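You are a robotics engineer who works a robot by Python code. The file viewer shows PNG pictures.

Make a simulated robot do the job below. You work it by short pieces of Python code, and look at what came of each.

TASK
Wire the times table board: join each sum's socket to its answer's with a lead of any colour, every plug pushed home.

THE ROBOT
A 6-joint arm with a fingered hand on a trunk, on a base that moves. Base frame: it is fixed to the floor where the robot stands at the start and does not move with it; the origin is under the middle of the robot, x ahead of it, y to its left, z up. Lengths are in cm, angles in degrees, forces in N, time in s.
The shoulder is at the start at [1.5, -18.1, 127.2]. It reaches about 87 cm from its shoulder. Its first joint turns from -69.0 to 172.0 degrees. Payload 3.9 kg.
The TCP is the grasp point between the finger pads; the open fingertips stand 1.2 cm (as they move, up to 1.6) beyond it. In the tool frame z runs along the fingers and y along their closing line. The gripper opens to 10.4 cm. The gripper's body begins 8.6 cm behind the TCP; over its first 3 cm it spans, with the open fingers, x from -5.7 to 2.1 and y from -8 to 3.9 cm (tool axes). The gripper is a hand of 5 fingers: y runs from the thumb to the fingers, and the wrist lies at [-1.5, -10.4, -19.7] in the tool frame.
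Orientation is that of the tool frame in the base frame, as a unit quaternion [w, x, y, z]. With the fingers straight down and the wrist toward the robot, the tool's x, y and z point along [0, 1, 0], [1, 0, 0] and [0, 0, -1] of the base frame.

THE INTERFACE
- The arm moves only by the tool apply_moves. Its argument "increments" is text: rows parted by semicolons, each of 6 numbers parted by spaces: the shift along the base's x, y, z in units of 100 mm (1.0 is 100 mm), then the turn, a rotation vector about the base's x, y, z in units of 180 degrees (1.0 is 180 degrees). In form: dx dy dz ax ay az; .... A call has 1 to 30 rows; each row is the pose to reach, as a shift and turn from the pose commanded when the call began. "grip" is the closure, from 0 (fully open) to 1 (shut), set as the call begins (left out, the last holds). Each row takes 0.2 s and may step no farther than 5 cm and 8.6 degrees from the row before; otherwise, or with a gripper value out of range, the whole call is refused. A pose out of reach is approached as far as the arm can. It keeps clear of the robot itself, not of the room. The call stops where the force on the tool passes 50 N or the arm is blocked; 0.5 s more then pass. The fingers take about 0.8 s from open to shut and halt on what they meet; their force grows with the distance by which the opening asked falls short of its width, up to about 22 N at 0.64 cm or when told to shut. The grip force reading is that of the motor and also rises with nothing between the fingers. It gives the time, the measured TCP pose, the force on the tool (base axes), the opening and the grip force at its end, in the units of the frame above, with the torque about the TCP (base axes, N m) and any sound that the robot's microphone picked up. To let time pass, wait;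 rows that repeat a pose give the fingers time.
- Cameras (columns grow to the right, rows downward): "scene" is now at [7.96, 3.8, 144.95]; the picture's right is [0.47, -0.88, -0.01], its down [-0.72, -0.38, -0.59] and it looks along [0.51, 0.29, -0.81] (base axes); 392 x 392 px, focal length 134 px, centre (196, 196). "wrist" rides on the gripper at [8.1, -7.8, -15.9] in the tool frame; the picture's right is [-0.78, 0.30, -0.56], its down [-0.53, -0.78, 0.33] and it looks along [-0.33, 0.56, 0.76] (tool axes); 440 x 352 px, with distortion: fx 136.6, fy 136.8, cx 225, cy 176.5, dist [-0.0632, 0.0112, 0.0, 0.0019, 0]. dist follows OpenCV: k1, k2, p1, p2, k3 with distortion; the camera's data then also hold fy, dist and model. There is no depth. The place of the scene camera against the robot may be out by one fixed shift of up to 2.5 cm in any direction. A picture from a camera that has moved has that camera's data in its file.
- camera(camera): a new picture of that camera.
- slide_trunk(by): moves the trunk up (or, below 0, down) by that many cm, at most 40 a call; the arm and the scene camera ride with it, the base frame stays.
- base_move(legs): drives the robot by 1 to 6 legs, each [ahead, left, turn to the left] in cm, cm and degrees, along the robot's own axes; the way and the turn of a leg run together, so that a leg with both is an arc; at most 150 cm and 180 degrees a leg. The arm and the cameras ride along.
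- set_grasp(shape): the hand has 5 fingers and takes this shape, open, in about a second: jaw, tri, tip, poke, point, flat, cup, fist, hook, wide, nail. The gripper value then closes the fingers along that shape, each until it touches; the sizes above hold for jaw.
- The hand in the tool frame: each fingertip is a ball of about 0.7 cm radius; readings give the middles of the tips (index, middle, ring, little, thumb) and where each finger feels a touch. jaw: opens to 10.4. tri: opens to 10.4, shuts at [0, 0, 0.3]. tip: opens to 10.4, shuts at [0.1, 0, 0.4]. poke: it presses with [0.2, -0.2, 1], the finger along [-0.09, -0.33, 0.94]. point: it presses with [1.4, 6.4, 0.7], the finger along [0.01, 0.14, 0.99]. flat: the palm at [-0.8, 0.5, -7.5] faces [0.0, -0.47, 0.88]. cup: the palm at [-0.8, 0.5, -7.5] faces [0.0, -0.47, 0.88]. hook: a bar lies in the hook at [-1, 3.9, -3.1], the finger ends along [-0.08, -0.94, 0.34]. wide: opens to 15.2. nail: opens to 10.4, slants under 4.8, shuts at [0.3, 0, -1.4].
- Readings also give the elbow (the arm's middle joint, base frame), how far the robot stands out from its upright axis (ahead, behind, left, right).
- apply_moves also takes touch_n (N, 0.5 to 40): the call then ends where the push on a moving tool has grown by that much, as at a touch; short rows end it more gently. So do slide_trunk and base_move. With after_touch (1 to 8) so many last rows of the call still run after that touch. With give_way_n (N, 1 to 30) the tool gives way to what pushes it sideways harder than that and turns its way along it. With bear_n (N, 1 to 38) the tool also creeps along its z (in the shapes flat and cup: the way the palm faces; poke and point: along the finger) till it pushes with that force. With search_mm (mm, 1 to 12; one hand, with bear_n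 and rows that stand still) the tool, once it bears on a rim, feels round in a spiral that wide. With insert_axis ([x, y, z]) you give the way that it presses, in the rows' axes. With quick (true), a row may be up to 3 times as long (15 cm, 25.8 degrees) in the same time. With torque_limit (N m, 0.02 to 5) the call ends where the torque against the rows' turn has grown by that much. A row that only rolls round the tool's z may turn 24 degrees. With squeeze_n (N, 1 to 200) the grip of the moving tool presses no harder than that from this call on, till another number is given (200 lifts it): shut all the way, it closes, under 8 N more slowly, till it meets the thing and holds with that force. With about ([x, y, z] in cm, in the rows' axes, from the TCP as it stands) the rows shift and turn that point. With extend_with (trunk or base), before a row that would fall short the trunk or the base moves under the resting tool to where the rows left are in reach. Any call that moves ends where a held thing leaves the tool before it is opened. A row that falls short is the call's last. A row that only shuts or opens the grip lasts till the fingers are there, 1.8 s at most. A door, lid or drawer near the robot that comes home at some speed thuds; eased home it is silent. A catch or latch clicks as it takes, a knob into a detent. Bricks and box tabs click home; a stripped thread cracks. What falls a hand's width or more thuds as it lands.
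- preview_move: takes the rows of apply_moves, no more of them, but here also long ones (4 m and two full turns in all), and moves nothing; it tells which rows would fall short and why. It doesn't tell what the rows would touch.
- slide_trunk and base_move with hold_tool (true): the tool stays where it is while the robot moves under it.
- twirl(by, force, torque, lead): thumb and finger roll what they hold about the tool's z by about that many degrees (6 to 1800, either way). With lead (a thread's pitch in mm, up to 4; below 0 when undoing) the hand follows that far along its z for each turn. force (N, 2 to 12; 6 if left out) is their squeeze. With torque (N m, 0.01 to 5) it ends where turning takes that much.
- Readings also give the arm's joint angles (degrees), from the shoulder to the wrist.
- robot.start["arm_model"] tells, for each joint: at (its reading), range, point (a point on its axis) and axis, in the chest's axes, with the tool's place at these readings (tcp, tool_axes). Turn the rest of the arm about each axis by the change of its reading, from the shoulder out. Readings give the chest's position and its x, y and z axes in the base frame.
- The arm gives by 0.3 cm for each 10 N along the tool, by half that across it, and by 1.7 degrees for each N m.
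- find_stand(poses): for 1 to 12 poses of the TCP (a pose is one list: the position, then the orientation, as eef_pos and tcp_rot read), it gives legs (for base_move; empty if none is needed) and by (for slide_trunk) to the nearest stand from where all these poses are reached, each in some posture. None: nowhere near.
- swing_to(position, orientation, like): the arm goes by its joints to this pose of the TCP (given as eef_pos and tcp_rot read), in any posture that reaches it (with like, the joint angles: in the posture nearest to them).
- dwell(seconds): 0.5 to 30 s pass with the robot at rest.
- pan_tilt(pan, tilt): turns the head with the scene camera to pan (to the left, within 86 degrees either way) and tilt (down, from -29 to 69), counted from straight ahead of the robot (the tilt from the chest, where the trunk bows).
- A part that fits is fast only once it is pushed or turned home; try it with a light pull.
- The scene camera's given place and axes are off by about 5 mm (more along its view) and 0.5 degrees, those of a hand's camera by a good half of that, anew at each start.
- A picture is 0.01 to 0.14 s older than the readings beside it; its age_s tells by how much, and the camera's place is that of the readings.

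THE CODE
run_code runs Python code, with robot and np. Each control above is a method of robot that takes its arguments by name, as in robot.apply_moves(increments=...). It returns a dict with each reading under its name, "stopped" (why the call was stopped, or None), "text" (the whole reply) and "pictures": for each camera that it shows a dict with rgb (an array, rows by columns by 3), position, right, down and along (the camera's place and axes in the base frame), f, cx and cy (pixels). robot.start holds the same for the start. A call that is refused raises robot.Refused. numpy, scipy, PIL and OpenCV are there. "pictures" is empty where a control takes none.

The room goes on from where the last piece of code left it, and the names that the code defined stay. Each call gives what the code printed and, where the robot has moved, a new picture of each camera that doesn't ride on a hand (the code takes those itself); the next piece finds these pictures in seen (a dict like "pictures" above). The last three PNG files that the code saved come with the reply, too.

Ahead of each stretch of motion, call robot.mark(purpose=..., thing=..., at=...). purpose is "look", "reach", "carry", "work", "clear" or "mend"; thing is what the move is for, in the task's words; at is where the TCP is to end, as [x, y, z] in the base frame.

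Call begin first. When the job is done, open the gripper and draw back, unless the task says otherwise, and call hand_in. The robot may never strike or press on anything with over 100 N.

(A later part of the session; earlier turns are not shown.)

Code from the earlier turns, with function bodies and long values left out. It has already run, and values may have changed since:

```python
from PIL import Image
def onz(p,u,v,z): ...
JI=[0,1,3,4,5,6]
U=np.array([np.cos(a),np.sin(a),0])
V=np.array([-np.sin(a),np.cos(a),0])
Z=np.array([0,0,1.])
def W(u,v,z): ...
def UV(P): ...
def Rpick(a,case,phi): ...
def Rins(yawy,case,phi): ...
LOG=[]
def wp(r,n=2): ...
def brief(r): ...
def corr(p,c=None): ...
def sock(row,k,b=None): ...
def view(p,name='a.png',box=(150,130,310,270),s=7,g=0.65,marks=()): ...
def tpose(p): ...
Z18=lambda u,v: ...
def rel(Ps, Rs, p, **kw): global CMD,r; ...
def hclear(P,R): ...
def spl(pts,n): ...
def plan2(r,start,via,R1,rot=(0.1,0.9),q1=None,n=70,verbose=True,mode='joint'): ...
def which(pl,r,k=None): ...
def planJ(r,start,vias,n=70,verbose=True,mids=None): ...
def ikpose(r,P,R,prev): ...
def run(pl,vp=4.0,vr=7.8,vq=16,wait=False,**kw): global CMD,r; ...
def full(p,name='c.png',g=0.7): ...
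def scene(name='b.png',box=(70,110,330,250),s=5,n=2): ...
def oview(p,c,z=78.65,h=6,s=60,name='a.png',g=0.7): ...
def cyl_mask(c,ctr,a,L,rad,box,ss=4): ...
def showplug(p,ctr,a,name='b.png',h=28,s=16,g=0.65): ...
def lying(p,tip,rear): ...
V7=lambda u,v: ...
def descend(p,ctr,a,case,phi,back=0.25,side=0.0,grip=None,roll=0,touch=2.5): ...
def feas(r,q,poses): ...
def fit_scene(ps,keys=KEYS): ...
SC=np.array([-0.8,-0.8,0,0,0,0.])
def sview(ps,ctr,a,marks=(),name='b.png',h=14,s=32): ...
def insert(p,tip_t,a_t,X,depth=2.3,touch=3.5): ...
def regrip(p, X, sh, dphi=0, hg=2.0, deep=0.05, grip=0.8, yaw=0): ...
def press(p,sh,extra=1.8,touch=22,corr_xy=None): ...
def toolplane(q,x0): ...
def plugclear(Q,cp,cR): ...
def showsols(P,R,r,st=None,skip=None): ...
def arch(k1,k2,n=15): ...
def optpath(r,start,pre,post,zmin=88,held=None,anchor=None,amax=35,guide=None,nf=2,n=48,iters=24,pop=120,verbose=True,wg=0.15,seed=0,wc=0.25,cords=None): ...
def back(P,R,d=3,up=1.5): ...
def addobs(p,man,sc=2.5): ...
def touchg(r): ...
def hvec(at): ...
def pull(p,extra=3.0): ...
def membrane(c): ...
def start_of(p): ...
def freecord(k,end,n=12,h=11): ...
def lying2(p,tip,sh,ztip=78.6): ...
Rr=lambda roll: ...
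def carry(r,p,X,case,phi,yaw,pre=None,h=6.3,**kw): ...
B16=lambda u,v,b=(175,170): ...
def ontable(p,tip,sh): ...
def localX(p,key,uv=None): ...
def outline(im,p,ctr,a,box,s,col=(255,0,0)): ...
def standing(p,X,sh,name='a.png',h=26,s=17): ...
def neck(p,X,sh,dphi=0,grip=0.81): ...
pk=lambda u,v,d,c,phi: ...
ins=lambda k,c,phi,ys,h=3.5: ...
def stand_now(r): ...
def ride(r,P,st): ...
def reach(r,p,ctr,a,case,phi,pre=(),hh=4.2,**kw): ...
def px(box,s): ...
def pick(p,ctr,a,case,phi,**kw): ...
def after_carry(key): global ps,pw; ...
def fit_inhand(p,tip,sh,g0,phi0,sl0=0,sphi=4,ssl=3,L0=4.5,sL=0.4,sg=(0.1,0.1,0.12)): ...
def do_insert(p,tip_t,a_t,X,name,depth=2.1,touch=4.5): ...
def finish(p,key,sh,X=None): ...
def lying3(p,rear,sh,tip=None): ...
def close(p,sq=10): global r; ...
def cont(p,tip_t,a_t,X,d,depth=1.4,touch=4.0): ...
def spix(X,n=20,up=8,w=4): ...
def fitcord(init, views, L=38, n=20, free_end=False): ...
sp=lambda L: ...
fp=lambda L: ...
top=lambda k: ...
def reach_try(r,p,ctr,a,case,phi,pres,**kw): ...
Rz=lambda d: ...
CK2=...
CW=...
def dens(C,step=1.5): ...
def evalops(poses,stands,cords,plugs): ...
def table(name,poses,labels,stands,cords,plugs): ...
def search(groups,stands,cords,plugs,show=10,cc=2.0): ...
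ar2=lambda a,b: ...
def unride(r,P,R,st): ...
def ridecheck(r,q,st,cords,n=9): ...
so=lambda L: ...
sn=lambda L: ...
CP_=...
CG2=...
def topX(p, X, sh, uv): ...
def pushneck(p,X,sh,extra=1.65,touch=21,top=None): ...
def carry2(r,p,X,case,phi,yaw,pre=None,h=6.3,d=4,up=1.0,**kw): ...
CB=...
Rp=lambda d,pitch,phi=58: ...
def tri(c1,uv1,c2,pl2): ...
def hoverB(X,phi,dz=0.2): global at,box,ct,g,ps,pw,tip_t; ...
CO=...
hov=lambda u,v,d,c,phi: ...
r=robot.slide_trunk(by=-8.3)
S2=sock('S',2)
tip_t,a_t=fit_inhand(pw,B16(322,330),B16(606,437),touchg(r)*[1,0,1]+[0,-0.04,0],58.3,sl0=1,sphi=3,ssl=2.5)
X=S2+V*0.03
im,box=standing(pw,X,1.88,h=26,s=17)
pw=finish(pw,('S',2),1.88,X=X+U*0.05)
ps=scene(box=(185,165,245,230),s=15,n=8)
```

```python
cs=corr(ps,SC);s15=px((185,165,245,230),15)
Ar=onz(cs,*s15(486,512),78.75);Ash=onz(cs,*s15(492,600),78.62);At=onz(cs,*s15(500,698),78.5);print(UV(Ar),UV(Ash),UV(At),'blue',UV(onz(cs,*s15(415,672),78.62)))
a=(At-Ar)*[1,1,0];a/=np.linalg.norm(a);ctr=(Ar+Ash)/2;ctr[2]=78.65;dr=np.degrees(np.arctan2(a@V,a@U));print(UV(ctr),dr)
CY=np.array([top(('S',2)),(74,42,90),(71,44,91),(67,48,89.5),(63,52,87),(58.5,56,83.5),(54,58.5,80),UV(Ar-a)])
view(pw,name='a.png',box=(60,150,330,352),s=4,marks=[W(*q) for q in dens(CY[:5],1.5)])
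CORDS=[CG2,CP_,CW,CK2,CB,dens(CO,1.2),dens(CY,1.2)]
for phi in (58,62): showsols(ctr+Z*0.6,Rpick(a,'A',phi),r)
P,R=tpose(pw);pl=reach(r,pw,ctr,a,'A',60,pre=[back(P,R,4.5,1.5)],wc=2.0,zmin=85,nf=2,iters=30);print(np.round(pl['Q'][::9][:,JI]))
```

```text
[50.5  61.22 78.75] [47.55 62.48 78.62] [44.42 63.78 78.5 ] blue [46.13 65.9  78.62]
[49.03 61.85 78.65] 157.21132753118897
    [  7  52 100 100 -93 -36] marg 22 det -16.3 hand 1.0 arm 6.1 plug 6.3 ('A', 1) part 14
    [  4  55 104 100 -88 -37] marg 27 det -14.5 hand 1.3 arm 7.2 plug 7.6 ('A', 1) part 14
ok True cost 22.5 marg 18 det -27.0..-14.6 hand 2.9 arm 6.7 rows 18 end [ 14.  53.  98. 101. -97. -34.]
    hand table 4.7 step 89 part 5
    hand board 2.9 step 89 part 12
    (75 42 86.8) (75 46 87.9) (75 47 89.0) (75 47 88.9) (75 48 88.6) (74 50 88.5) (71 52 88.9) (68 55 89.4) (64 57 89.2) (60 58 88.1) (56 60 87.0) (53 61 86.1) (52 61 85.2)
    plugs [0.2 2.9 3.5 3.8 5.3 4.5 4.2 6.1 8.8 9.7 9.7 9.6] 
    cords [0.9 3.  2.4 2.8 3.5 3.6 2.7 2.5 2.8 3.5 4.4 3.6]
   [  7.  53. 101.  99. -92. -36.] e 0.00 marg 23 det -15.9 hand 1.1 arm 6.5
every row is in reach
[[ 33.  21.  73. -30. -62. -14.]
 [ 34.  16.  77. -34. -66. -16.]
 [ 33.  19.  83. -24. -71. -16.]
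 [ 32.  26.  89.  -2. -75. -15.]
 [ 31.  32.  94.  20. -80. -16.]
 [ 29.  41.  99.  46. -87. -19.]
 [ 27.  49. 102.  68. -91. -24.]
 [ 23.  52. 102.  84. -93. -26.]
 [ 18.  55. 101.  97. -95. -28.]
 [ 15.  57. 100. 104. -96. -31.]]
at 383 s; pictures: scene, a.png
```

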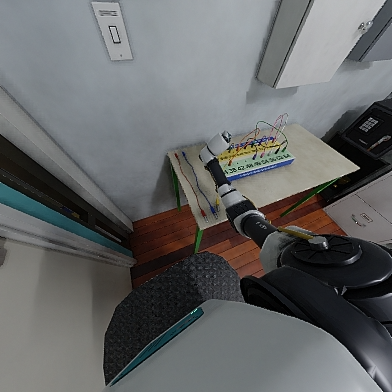

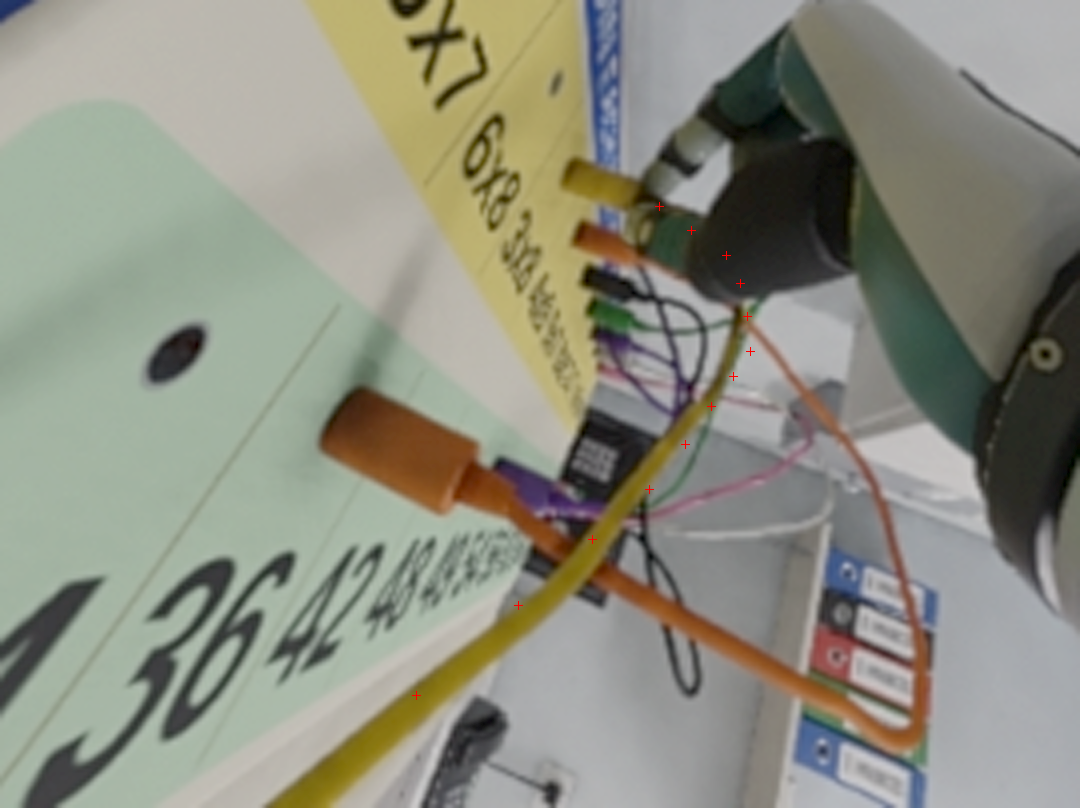

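```python
robot.mark(purpose='reach',thing='yellow lead, near plug',at=pl['P'][-1].tolist())
run(pl,4.0,wait=True,grip=0.73)
pw=wp(r,5);full(pw);im,box=showplug(pw,ctr,a,name='a.png',h=28,s=16);print(box);ps=scene(box=(155,115,305,235),s=7,n=4)
```

```text
t 388.4 stop None UV [51.88 60.65 82.63] F [ 0.02 -0.32 -0.9 ] T [ 0.01 -0.01 -0.03] w 3.06 gf 0.1 q [13.8, 52.8, 0.0, 98.2, 100.7, -97.0, -33.4]
   > joints allow a turn about the tool's z of: [80.0, -20.0]
rows 19 err [ 0.08 -0.04 -0.22] [0.2  0.32 0.02]
[171 175 239 231]
at 388 s; pictures: scene, c.png, a.png, b.png
```

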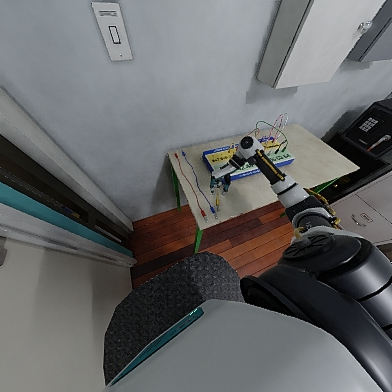

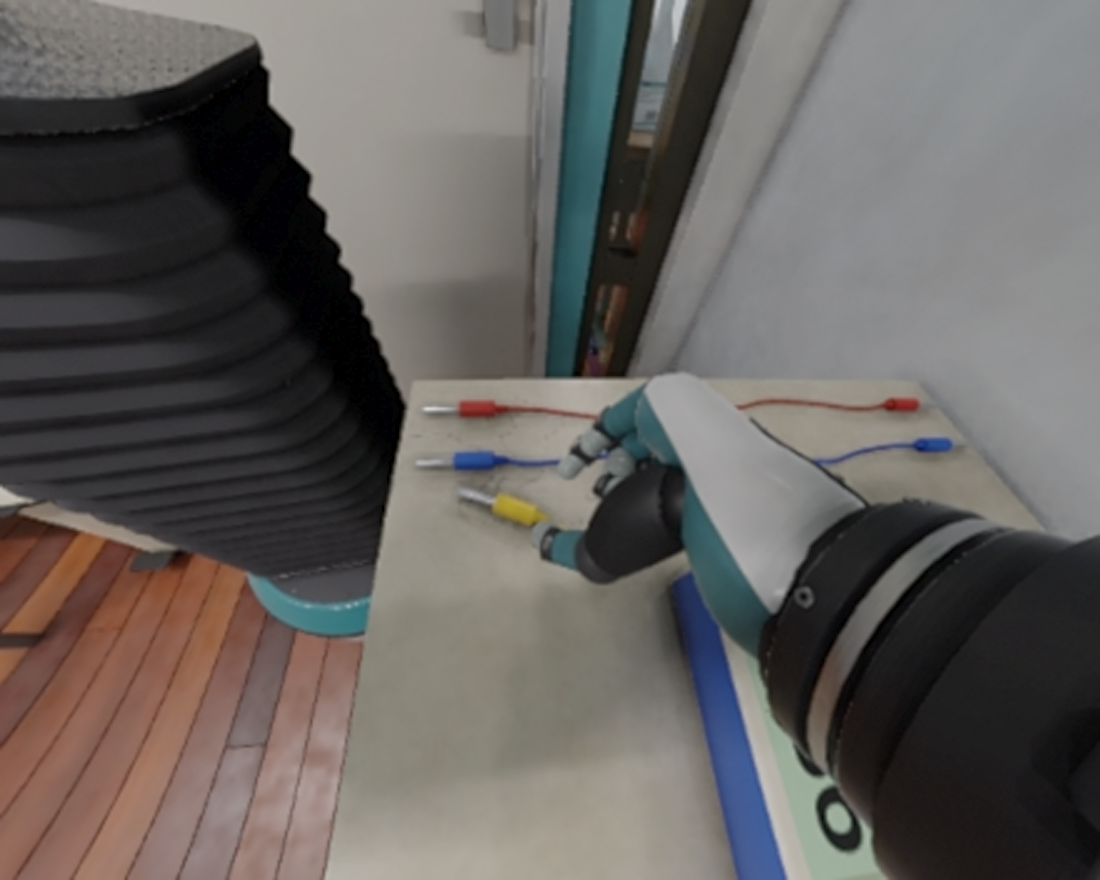

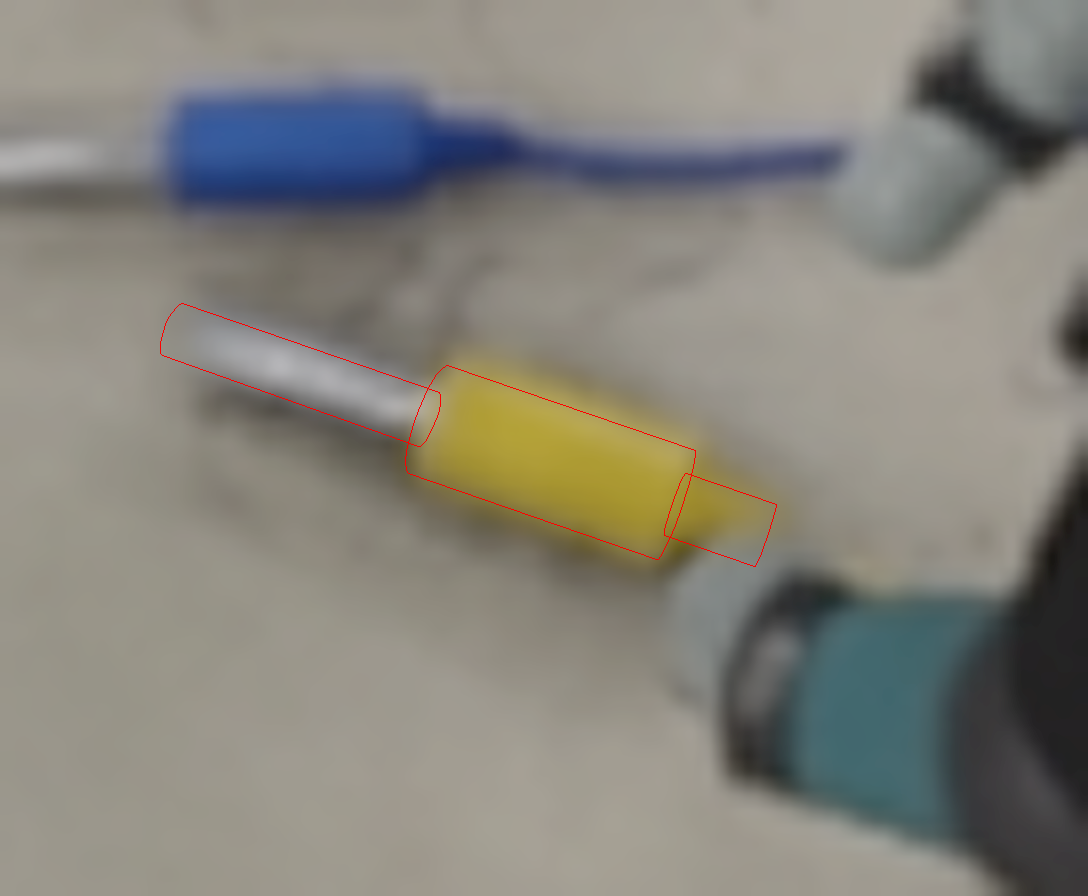

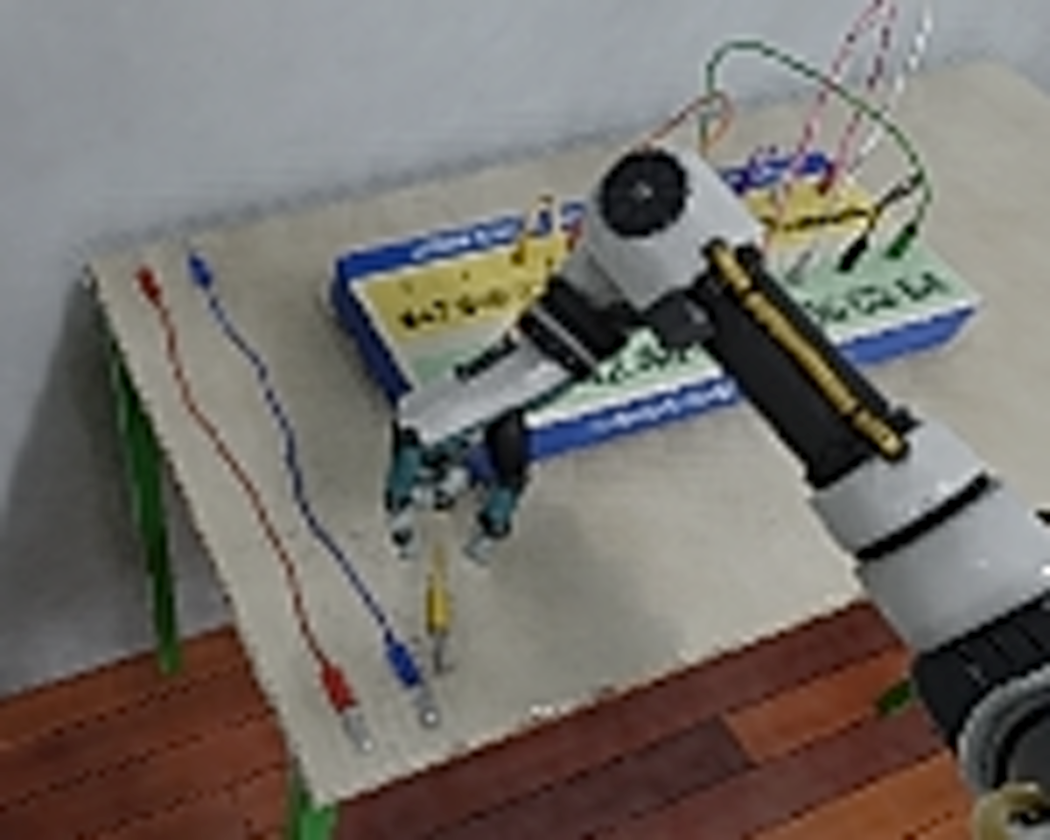

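```python
B=px(box,16);ctr,a=lying2(pw,B(185,334),B(437,416))
robot.mark(purpose='reach',thing='yellow lead, near plug',at=(ctr+Z*0.65).tolist())
pw,ok=pick(pw,ctr,a,'A',60)
view(pw,name='a.png',box=(175,170,245,220),s=16,g=0.7);print(ok)
A0=sock('A',0)
for y in (20,35,50,65): print(y,end='');showsols(A0+Z*3.4,Rins(y,'A',58),r)
```

```text
pin 2.94 ctr [49.15 61.89 78.65] dir 158.1
hand clearance 1.15 5 target [49.61 61.71 79.27]
t 391.9 stop stopped in row 14: the force on the tool changed by as much as was asked; the commanded pose now lies on the row's line, as far along as the tool got UV [49.53 61.64 79.33] F [-0.39 -0.31  0.6 ] T [-0.01  0.01  0.01] w 2.5 gf 8.6 q [7.7, 51.8, 0.0, 101.0, 98.6, -93.2, -36.0]
   > touch: [[0.18, 0.59, 0.32], -, -, -, [-0.06, -0.7, 0.36]]
   > joints allow a turn about the tool's z of: [90.0, -20.0]
   > stopped in row 14: the force on the tool changed by as much as was asked; the commanded pose now lies on the row's line, as far along as the tool got
down at [49.54 61.71 79.25] off [-0.07  0.01 -0.02]
t 392.7 stop None UV [49.5  61.71 79.28] F [ 0.85 -1.47  1.7 ] T [ 0.01 -0.01  0.02] w 1.63 gf 10.3 q [7.8, 51.8, 0.0, 101.1, 98.7, -93.2, -35.9]
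   > mean force: [0.26, -0.18, 0.86]
   > touch: [[0.01, 0.6, 0.45], -, -, -, [-0.01, -0.76, 0.29]]
   > joints allow a turn about the tool's z of: [90.0, -20.0]
[[0.15, 1.02, 0.27], [-0.88, -0.33, -5.71], [-2.48, -0.69, -6.41], [-3.61, -0.66, -6.91], [0.05, -1.17, 0.23]]
g [ 0.   -0.08  0.37]
True
20    [  8  16 110 -26 -62 -25] marg 34 det -14.9 hand 4.0 arm 6.7 plug 6.2 ('A', 1) part 2
35    [  0  28 116  -9 -53 -28] marg 28 det -10.2 hand 4.0 arm 9.2 plug 5.4 ('A', 1) part 2
50    [-10  45 117   6 -39 -27] marg 27 det -6.0 hand 4.0 arm 10.2 plug 4.6 ('A', 1) part 2
65    [-20  63 113  14 -17 -24] marg 31 det -2.2 hand 4.0 arm 9.8 plug 3.7 ('A', 1) part 2
at 393 s; pictures: scene, a.png
```

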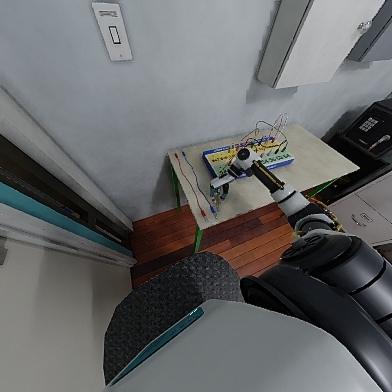

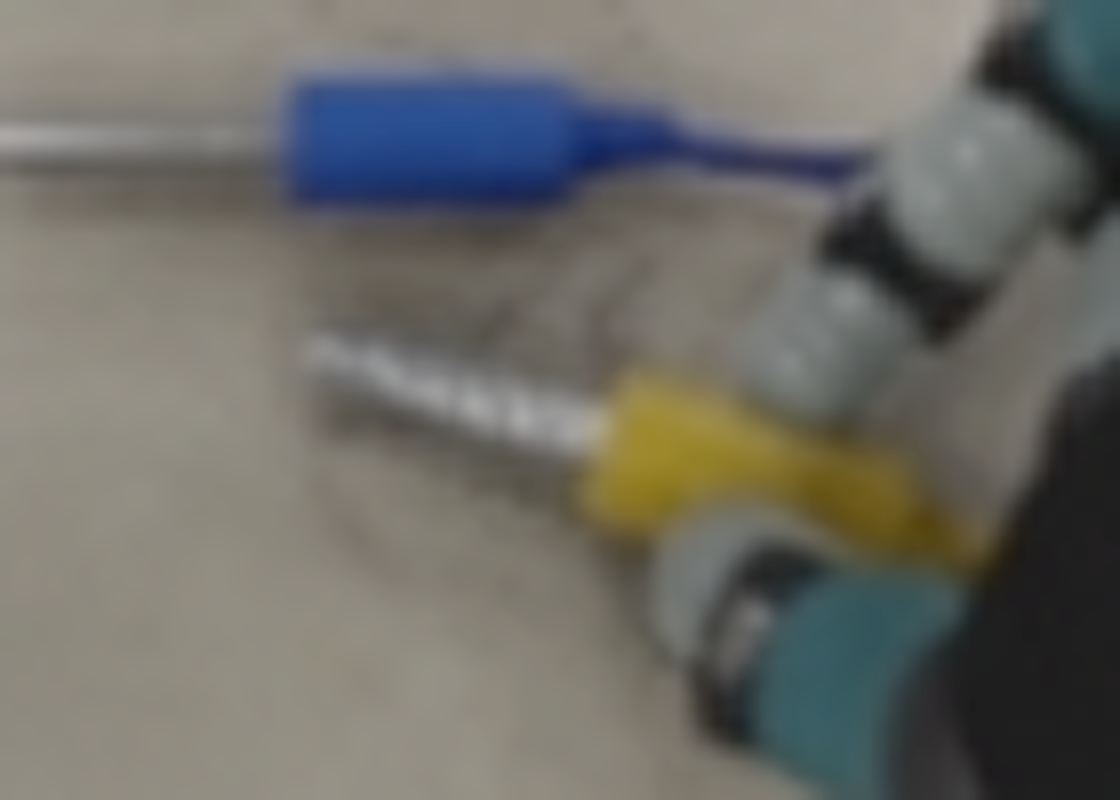

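```python
for p in LOG[-3:]: print(p['tips'])
ims=[view(p,name=None,box=(170,140,310,250),s=5,g=0.7) for p in (LOG[-2],LOG[-1])]
ref=[p for p in LOG if abs(UV(tpose(p)[0])[0]-86.9)<0.4 and abs(UV(tpose(p)[0])[1]-61)<0.4 and tpose(p)[0][2]<80]
Image.fromarray(np.vstack([np.hstack(ims),np.hstack([view(p,name=None,box=(170,140,310,250),s=5,g=0.7) for p in ref[-2:]])])).save('a.png');print(r['text'])
```

```text
[[0.1, 2.09, 0.39], [-0.74, -0.48, -4.69], [-2.46, -0.71, -5.59], [-3.6, -0.81, -6.21], [-0.04, -2.18, 0.28]]
[[0.24, 1.14, 0.21], [-0.76, -0.45, -5.01], [-2.52, -0.77, -5.77], [-3.64, -0.8, -6.39], [0.07, -1.3, 0.09]]
[[0.15, 1.02, 0.27], [-0.88, -0.33, -5.71], [-2.48, -0.69, -6.41], [-3.61, -0.66, -6.91], [0.05, -1.17, 0.23]]
clock: 392.7
eef_pos: [31.84, 72.42, 79.28]
tcp_rot: [-0.257, 0.057, 0.965, 0.015]
contact_force: [1.2, -1.2, 1.7]
mean force: [0.26, -0.18, 0.86]
torque: [0.01, -0.01, 0.02]
grip_width: 1.63
gripper_force: 10.3
shape: tip
fingertips: [[0.15, 1.02, 0.27], [-0.88, -0.33, -5.71], [-2.48, -0.69, -6.41], [-3.61, -0.66, -6.91], [0.05, -1.17, 0.23]]
touch: [[0.01, 0.6, 0.45], -, -, -, [-0.01, -0.76, 0.29]]
joint angles: [7.8, 51.8, 0.0, 101.1, 98.7, -93.2, -35.9]
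elbow: [11.85, 50.76, 97.13]
joints allow a turn about the tool's z of: [90.0, -20.0]
trunk travel left (down, up): [-27.9, 17.8]
robot x, y, heading: [-12.5, 88.11, 22.8]
stands out: [43.9, 32.5, 28.5, 51.7]
chest position: [-12.74, 87.6, 117.52]
chest axes: [[0.9178, 0.388, -0.0847], [-0.3891, 0.9212, 0.0036], [0.0794, 0.0296, 0.9964]]
head pan, tilt: [-30.0, 53.1]
at 393 s; pictures: a.png
```

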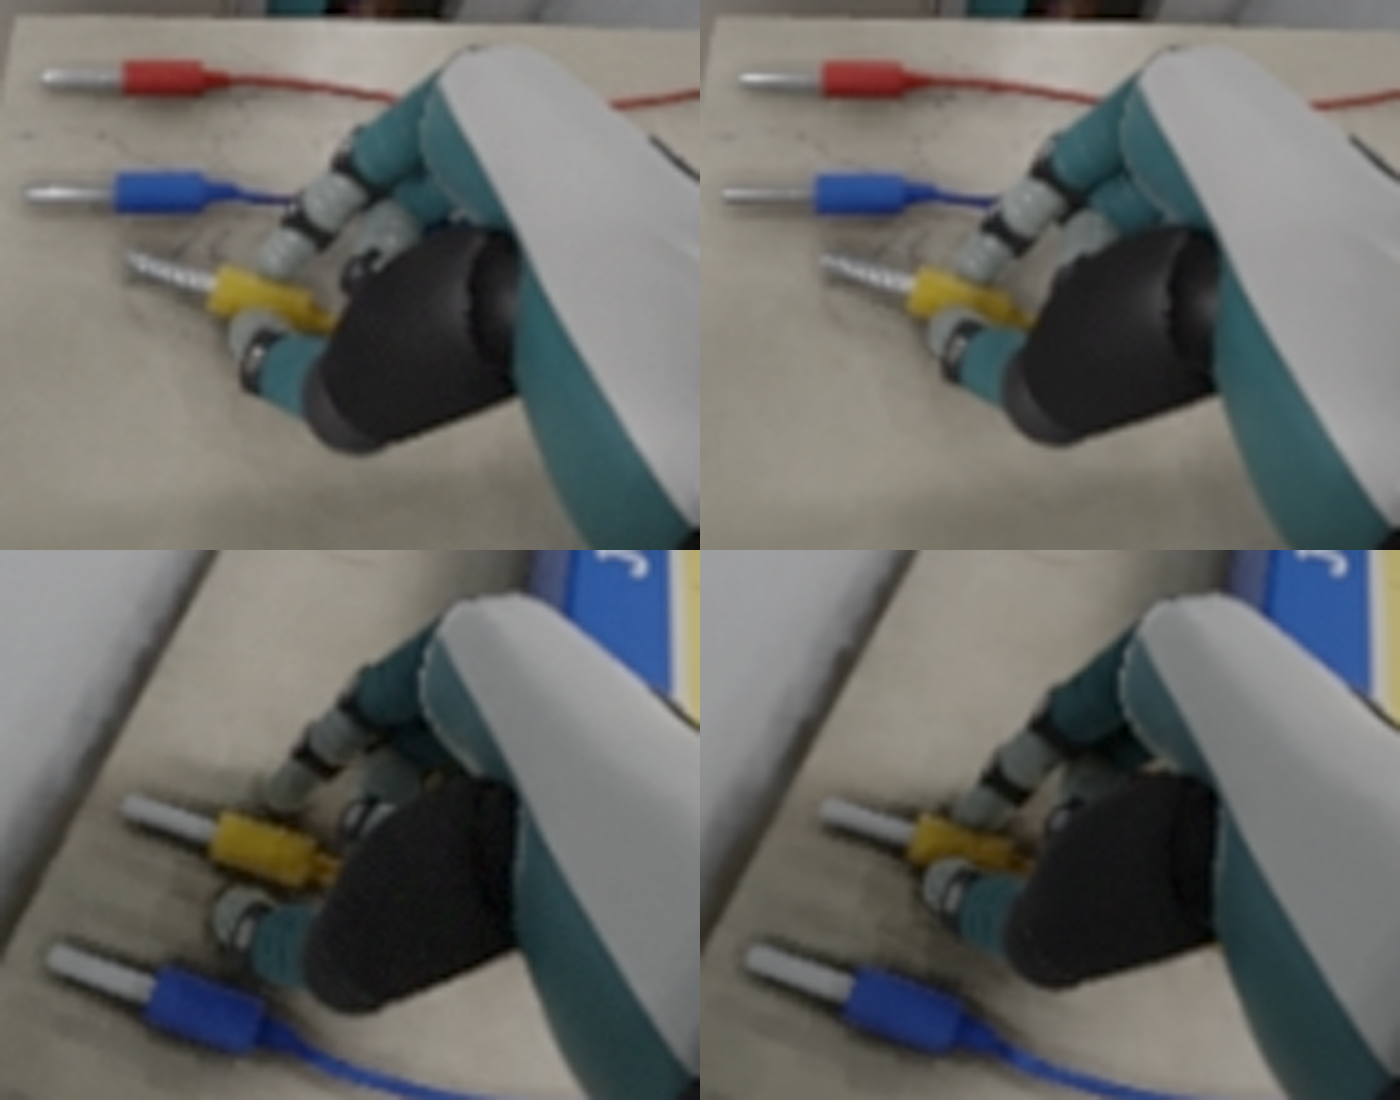

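```python
A_,B_=ontable(pw,B16(303,350),B16(606,438))
P,R=tpose(pw);CORDS=[CG2,CP_,CW,CK2,CB,dens(CO,1.2),dens(CY[:3],1.2)]
pl=carry2(r,pw,A0,'A',59,36,pre=[(P+Z*3,R)],zmin=85,wc=1.0,d=4,up=1.5,h=6.2,nf=2);print(np.round(pl['Q'][::9][:,JI]))
```

```text
on table: tip [ 3.85 -0.07  2.99] sh [1.27 0.07 1.48] phi 59.6 slope -2.6 len 2.99
ok True cost 14.9 marg 14 det -16.5..-6.8 hand 1.2 arm 6.6 rows 16 end [  0.  30. 120.  -7. -57. -29.]
    hand table 1.2 step 0 part 5
    hand board 1.6 step 0 part 8
    (50 62 79.3) (50 62 82.1) (51 62 83.8) (54 62 85.8) (57 61 88.3) (61 60 90.0) (64 59 90.4) (64 58 91.4) (64 57 92.0) (63 57 92.0) (63 56 91.5) (63 56 90.9) (64 55 90.0)
    plugs [ 6.3  8.4 11.1 13.  12.3 10.   9.1  8.9  8.6  8.2  7.7  6.1] 
    cords [ 4.6  4.7  6.3 10.  13.  10.6  9.7  9.6  9.3  8.8  8.3  6.8]
   [ -2.  27. 115. -11. -51. -29.] e 0.00 marg 29 det -10.1 hand 3.1 arm 8.6
every row is in reach
    tip (45 64 78.8) (45 63 81.6) (46 64 82.8) (50 63 83.9) (54 62 85.4) (58 61 86.3) (62 60 85.9) (64 59 86.5) (64 58 87.1) (64 57 87.1) (63 56 86.7) (63 56 86.0) (64 55 85.1)
[[  8.  51. 100.  98. -94. -37.]
 [  8.  56. 104. 103. -92. -33.]
 [ 10.  58. 110.  96. -89. -31.]
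 [ 12.  59. 117.  83. -84. -30.]
 [ 11.  56. 123.  63. -79. -30.]
 [  6.  43. 128.  29. -73. -31.]
 [  2.  32. 130.   7. -69. -32.]
 [  1.  27. 130.  -3. -67. -33.]
 [  0.  23. 128.  -9. -65. -35.]
 [  0.  23. 126. -10. -62. -35.]]
at 393 s; pictures: scene
```

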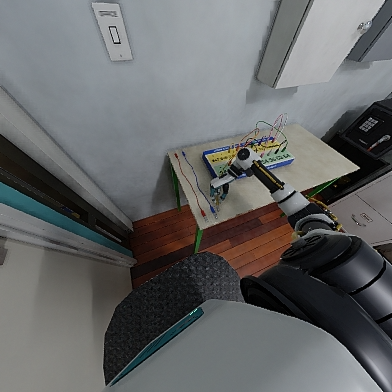

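```python
robot.mark(purpose='carry',thing='yellow lead, second plug to socket 24',at=pl['P'][-1].tolist())
run(pl,3.0);after_carry(('A',0));ps=scene(box=(155,115,305,235),s=7,n=4)
```

```text
t 393.9 stop stopped in row 4: the held thing left the tool; the commanded pose is now the measured one UV [50.02 61.82 82.4 ] F [0.37 0.62 0.3 ] T [ 0.05 -0.   -0.05] w 0.01 gf 4.4 q [7.8, 56.6, 0.0, 105.5, 101.9, -90.5, -32.9]
   > joints allow a turn about the tool's z of: [80.0, -30.0]
   > stopped in row 4: the held thing left the tool; the commanded pose is now the measured one
rows 16 err [-15.57   9.05  -6.83] [34.05 80.89 25.61]
[[0.15, 0.64, 0.51], [-0.92, -0.37, -4.8], [-2.49, -0.79, -5.56], [-3.59, -0.89, -6.14], [0.06, -0.76, 0.24]] None
at 394 s; pictures: scene, a.png, c.png, b.png
```

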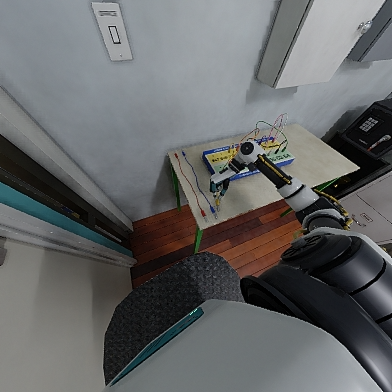

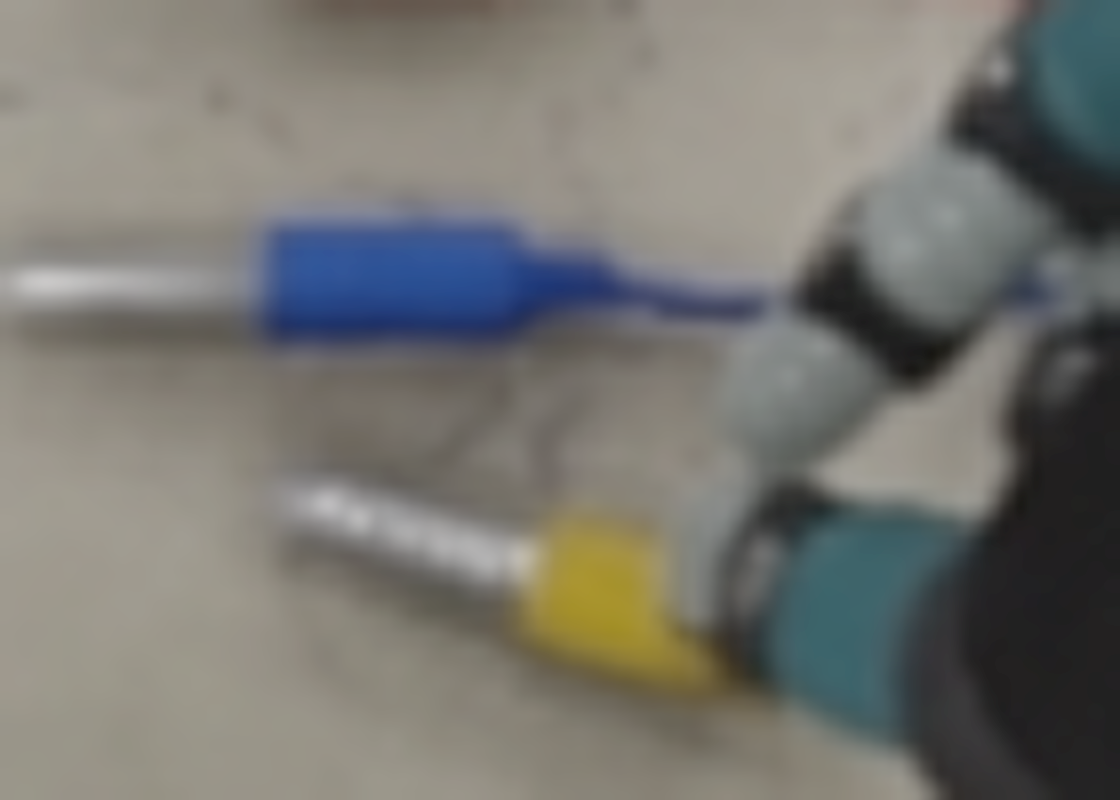

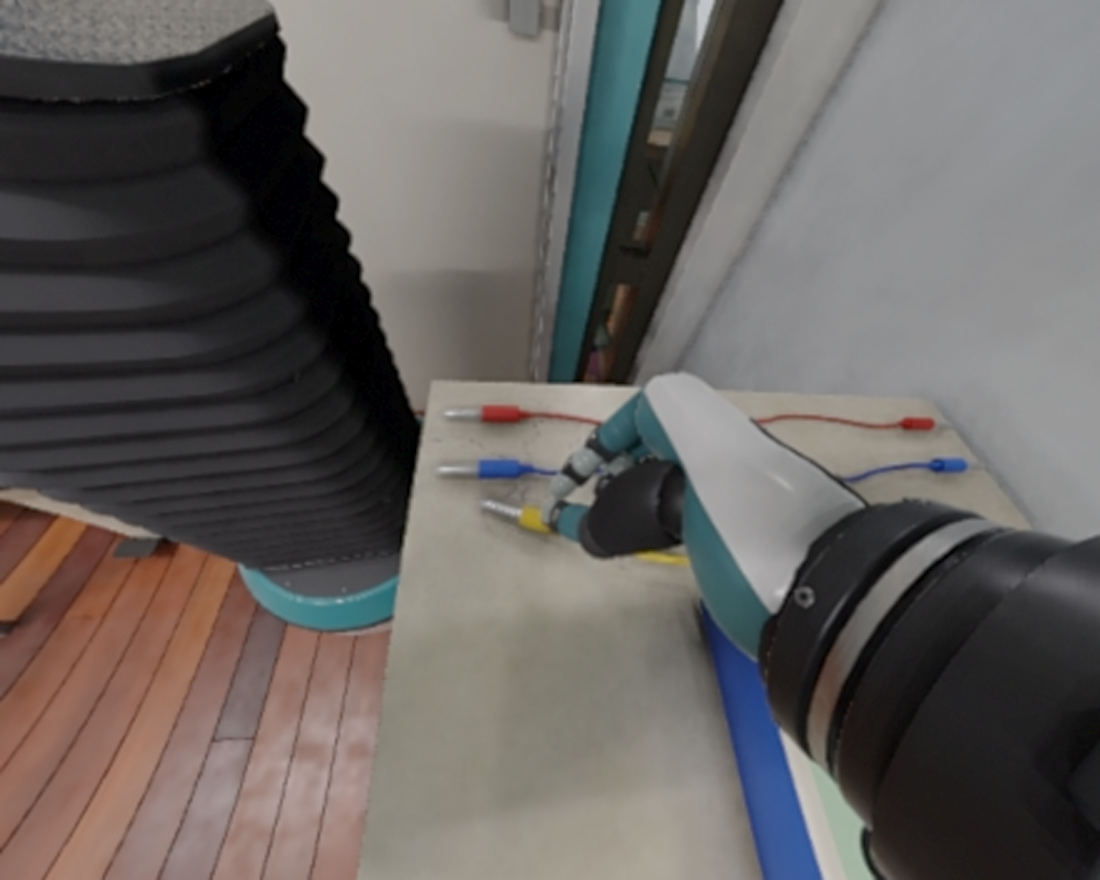

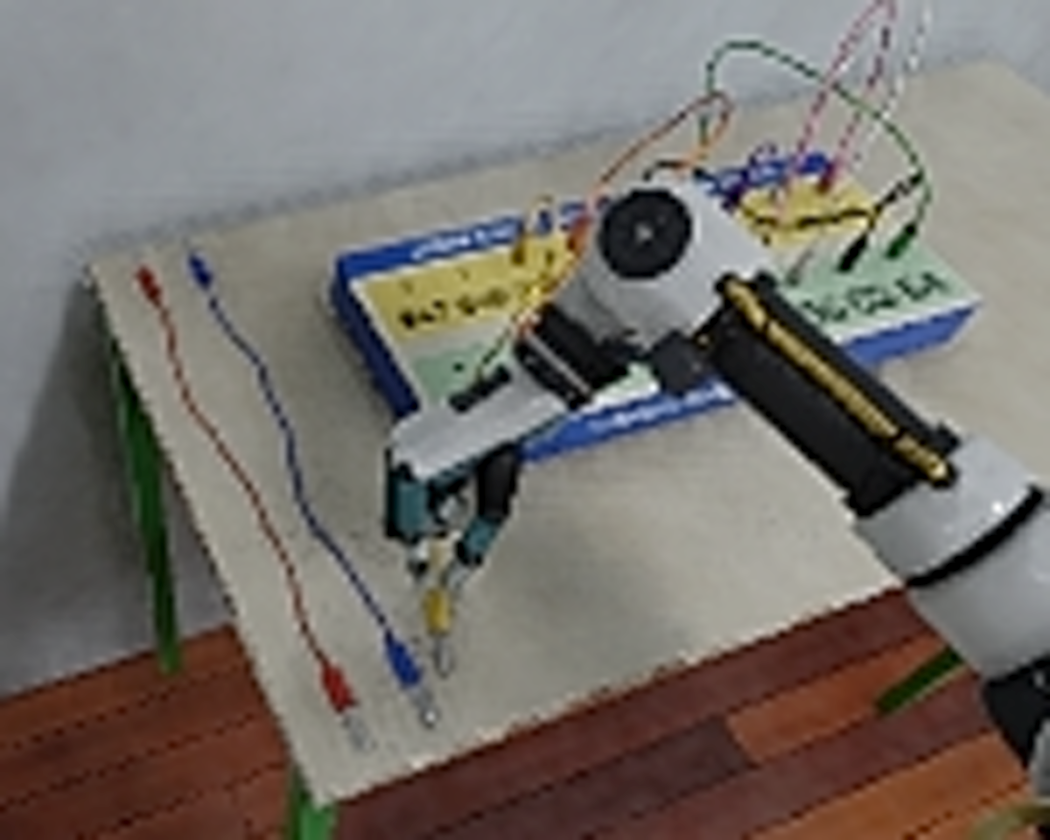

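```python
robot.mark(purpose='mend',thing='yellow lead, near plug',at=(ctr+Z*0.65).tolist())
P,R=tpose(pw);rel([P],[R],pw,grip=0.73)
pw=wp(r,5);print(r['fingertips']);im,box=showplug(pw,ctr,a,name='a.png',h=28,s=16);print(box)
```

```text
t 394.9 stop None UV [50.01 61.87 82.42] F [-0.24  0.27  0.3 ] T [0.01 0.06 0.03] w 2.77 gf 0.1 q [7.8, 56.6, 0.0, 105.6, 101.8, -90.5, -32.8]
   > mean force: [0.03, 0.0, -0.24]
   > joints allow a turn about the tool's z of: [80.0, -30.0]
[[0.01, 2.12, 0.39], [-0.83, -0.4, -4.67], [-2.53, -0.74, -5.5], [-3.59, -0.89, -6.14], [-0.02, -2.19, 0.27]]
[183 180 251 236]
at 395 s; pictures: scene, a.png
```

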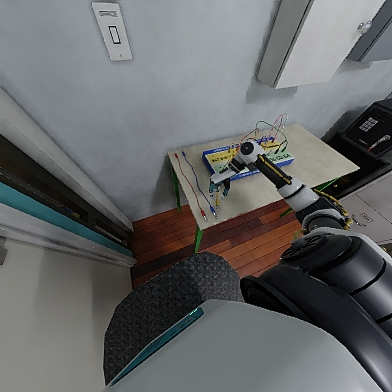

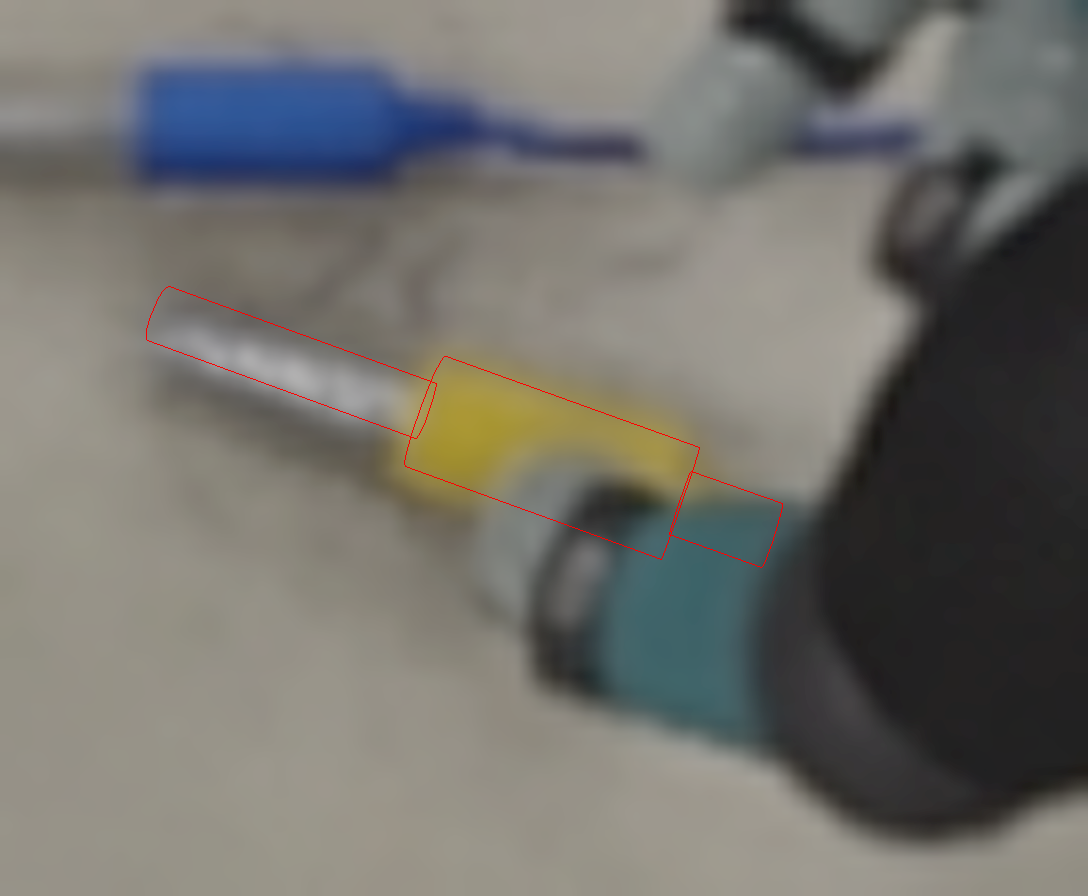

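```python
B=px(box,16);ctr,a=lying2(pw,B(160,328),B(412,416))
Pt,Rt=descend(pw,ctr,a,'A',59,grip=0.73)
pw=wp(r,2);P,R=tpose(pw);print('off',UV(P-Pt),r['fingertips']);view(pw,name='a.png',box=(175,170,245,220),s=16,g=0.7);
```

```text
pin 2.82 ctr [49.1  61.82 78.65] dir 158.6
hand clearance 1.08 6 target [49.57 61.63 79.27]
t 397.7 stop stopped in row 11: the force on the tool changed by as much as was asked; the commanded pose now lies on the row's line, as far along as the tool got UV [49.71 61.64 79.26] F [0.27 0.24 0.1 ] T [0.01 0.01 0.01] w 2.79 gf 0.1 q [9.4, 50.4, 0.0, 99.3, 98.2, -95.8, -35.7]
   > joints allow a turn about the tool's z of: [90.0, -20.0]
   > stopped in row 11: the force on the tool changed by as much as was asked; the commanded pose now lies on the row's line, as far along as the tool got
off [0.11 0.02 0.03] [[0.01, 2.12, 0.39], [-0.83, -0.4, -4.67], [-2.53, -0.74, -5.5], [-3.59, -0.89, -6.14], [-0.02, -2.19, 0.27]]
at 398 s; pictures: scene, a.png
```

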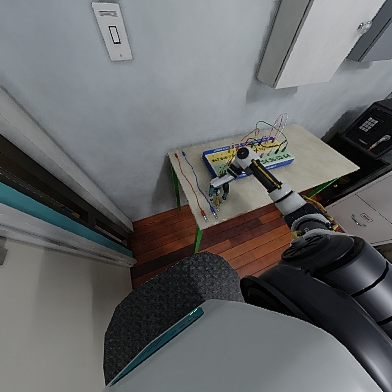

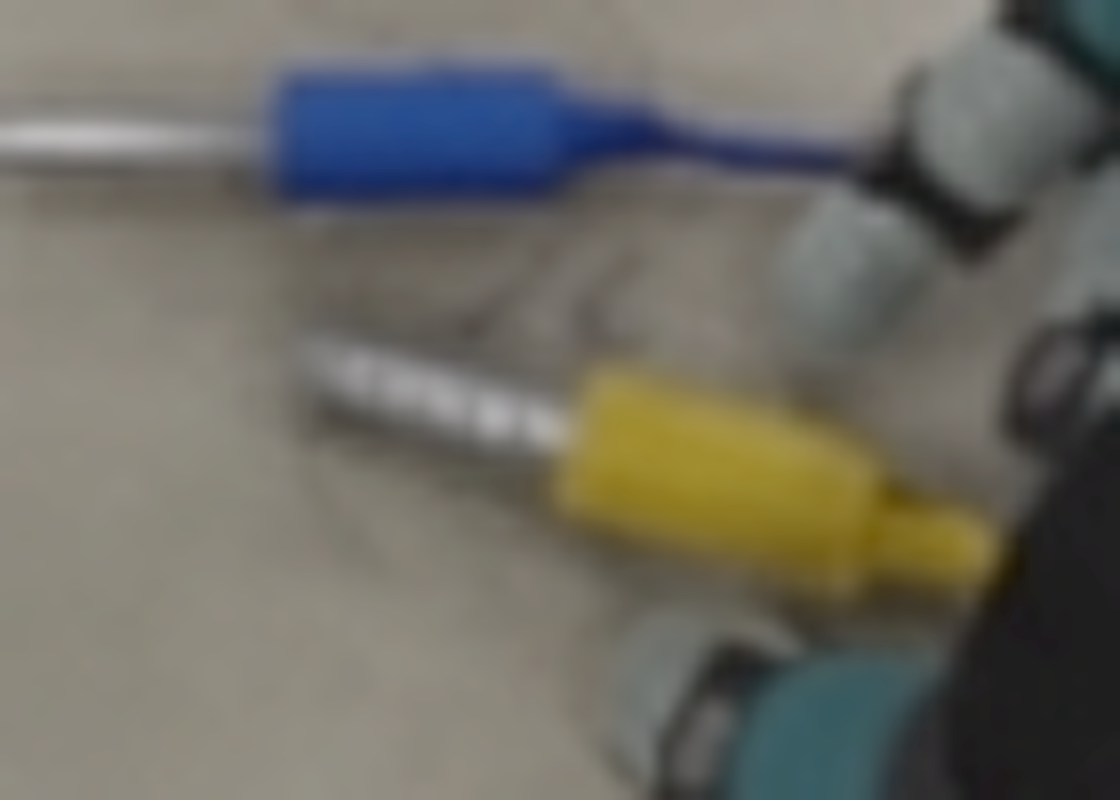

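```python
P,R=tpose(pw);rel([P-Z*0.05],[R],pw,grip=1.0,squeeze_n=10)
if touchg(r) is None or r['gripper_force']<2: r=robot.dwell(seconds=0.5);brief(r)
pw=wp(r,3);print(touchg(r),r['fingertips']);view(pw,name='a.png',box=(175,170,245,220),s=16,g=0.7);
```

```text
t 399.9 stop None UV [49.7  61.72 79.16] F [ 0.17 -0.15  1.4 ] T [-0.03 -0.01 -0.05] w 1.15 gf 4.2 q [9.5, 50.1, 0.0, 99.1, 97.9, -95.9, -35.7]
   > touch: [[0.05, 0.61, 0.46], -, -, -, [-0.12, -0.9, 0.58]]
   > joints allow a turn about the tool's z of: [90.0, -20.0]
[-0.03 -0.15  0.52] [[0.11, 1.08, 0.46], [-0.88, -0.36, -5.65], [-2.48, -0.54, -6.33], [-3.56, -0.65, -6.82], [0.04, -1.23, 0.32]]
at 400 s; pictures: scene, a.png
```

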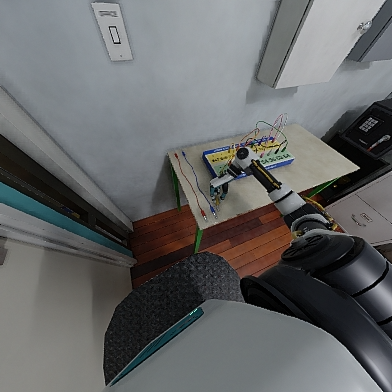

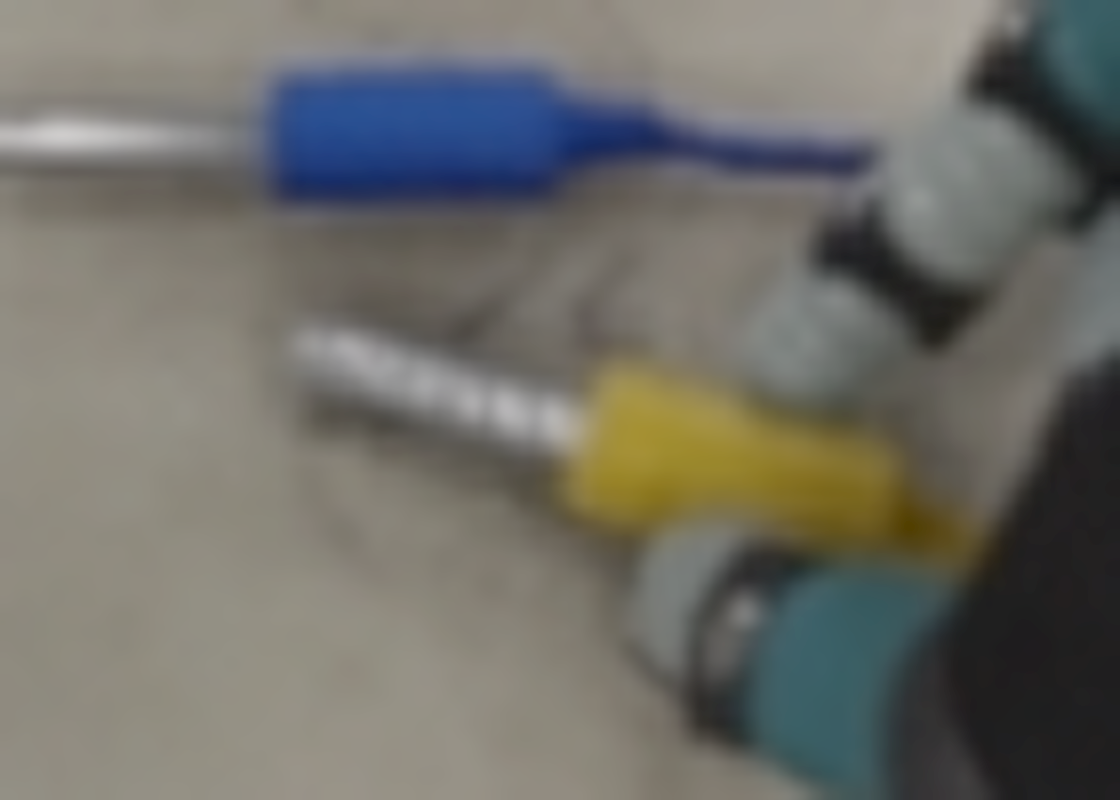

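```python
A_,B_=ontable(pw,B16(288,346),B16(588,433))
P,R=tpose(pw)
pl=carry2(r,pw,A0,'A',58.5,36,pre=[(P+Z*3,R)],zmin=85,wc=1.0,d=4,up=1.5,h=6.2,nf=2)
robot.mark(purpose='carry',thing='yellow lead, second plug to socket 24',at=pl['P'][-1].tolist())
run(pl,3.0);after_carry(('A',0));ps=scene(box=(155,115,305,235),s=7,n=4)
```

```text
on table: tip [ 4.01 -0.14  2.92] sh [ 1.5  -0.04  1.37] phi 58.3 slope -2.1 len 2.95
ok True cost 15.0 marg 14 det -17.3..-7.0 hand 0.8 arm 6.0 rows 16 end [ -0.  31. 120.  -6. -57. -28.]
    hand table 0.8 step 0 part 6
    hand board 1.1 step 0 part 8
    (50 62 79.1) (50 62 81.9) (51 62 83.6) (54 62 85.7) (57 61 88.2) (60 60 89.7) (63 60 90.0) (64 59 91.2) (64 58 91.9) (63 57 91.9) (63 56 91.5) (63 56 90.9) (64 55 90.0)
    plugs [ 5.6  7.6 10.6 13.  13.2 10.8  9.8  9.4  8.9  8.3  7.7  6.1] 
    cords [ 4.1  4.1  5.7  9.8 13.9 11.5 10.5 10.1  9.6  9.   8.3  6.7]
   [ -2.  28. 115. -10. -51. -28.] e 0.00 marg 29 det -10.0 hand 3.1 arm 8.8
every row is in reach
    tip (45 63 78.6) (45 63 81.4) (46 64 82.8) (49 63 84.0) (53 63 85.5) (57 62 86.1) (62 61 85.6) (64 60 86.4) (64 58 87.0) (64 57 87.0) (63 56 86.7) (63 56 86.0) (64 55 85.1)
t 403.8 stop None UV [65.55 52.68 89.25] F [-0.89  0.55 -0.5 ] T [-0.02  0.01 -0.01] w 1.22 gf 4.5 q [0.0, 30.7, 0.0, 120.8, -6.5, -58.2, -29.3]
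   > touch: [[0.02, 0.64, 0.5], -, -, -, [0.04, -0.73, 0.41]]
   > joints allow a turn about the tool's z of: [200.0, -80.0]
rows 17 err [-0.05 -0.09  0.02] [-0.29 -0.01  0.3 ]
[[0.11, 1.08, 0.46], [-0.95, -0.25, -5.65], [-2.48, -0.53, -6.39], [-3.52, -0.6, -6.96], [0.04, -1.23, 0.32]] [ 0.03 -0.04  0.45]
at 404 s; pictures: scene, a.png, c.png, b.png
```

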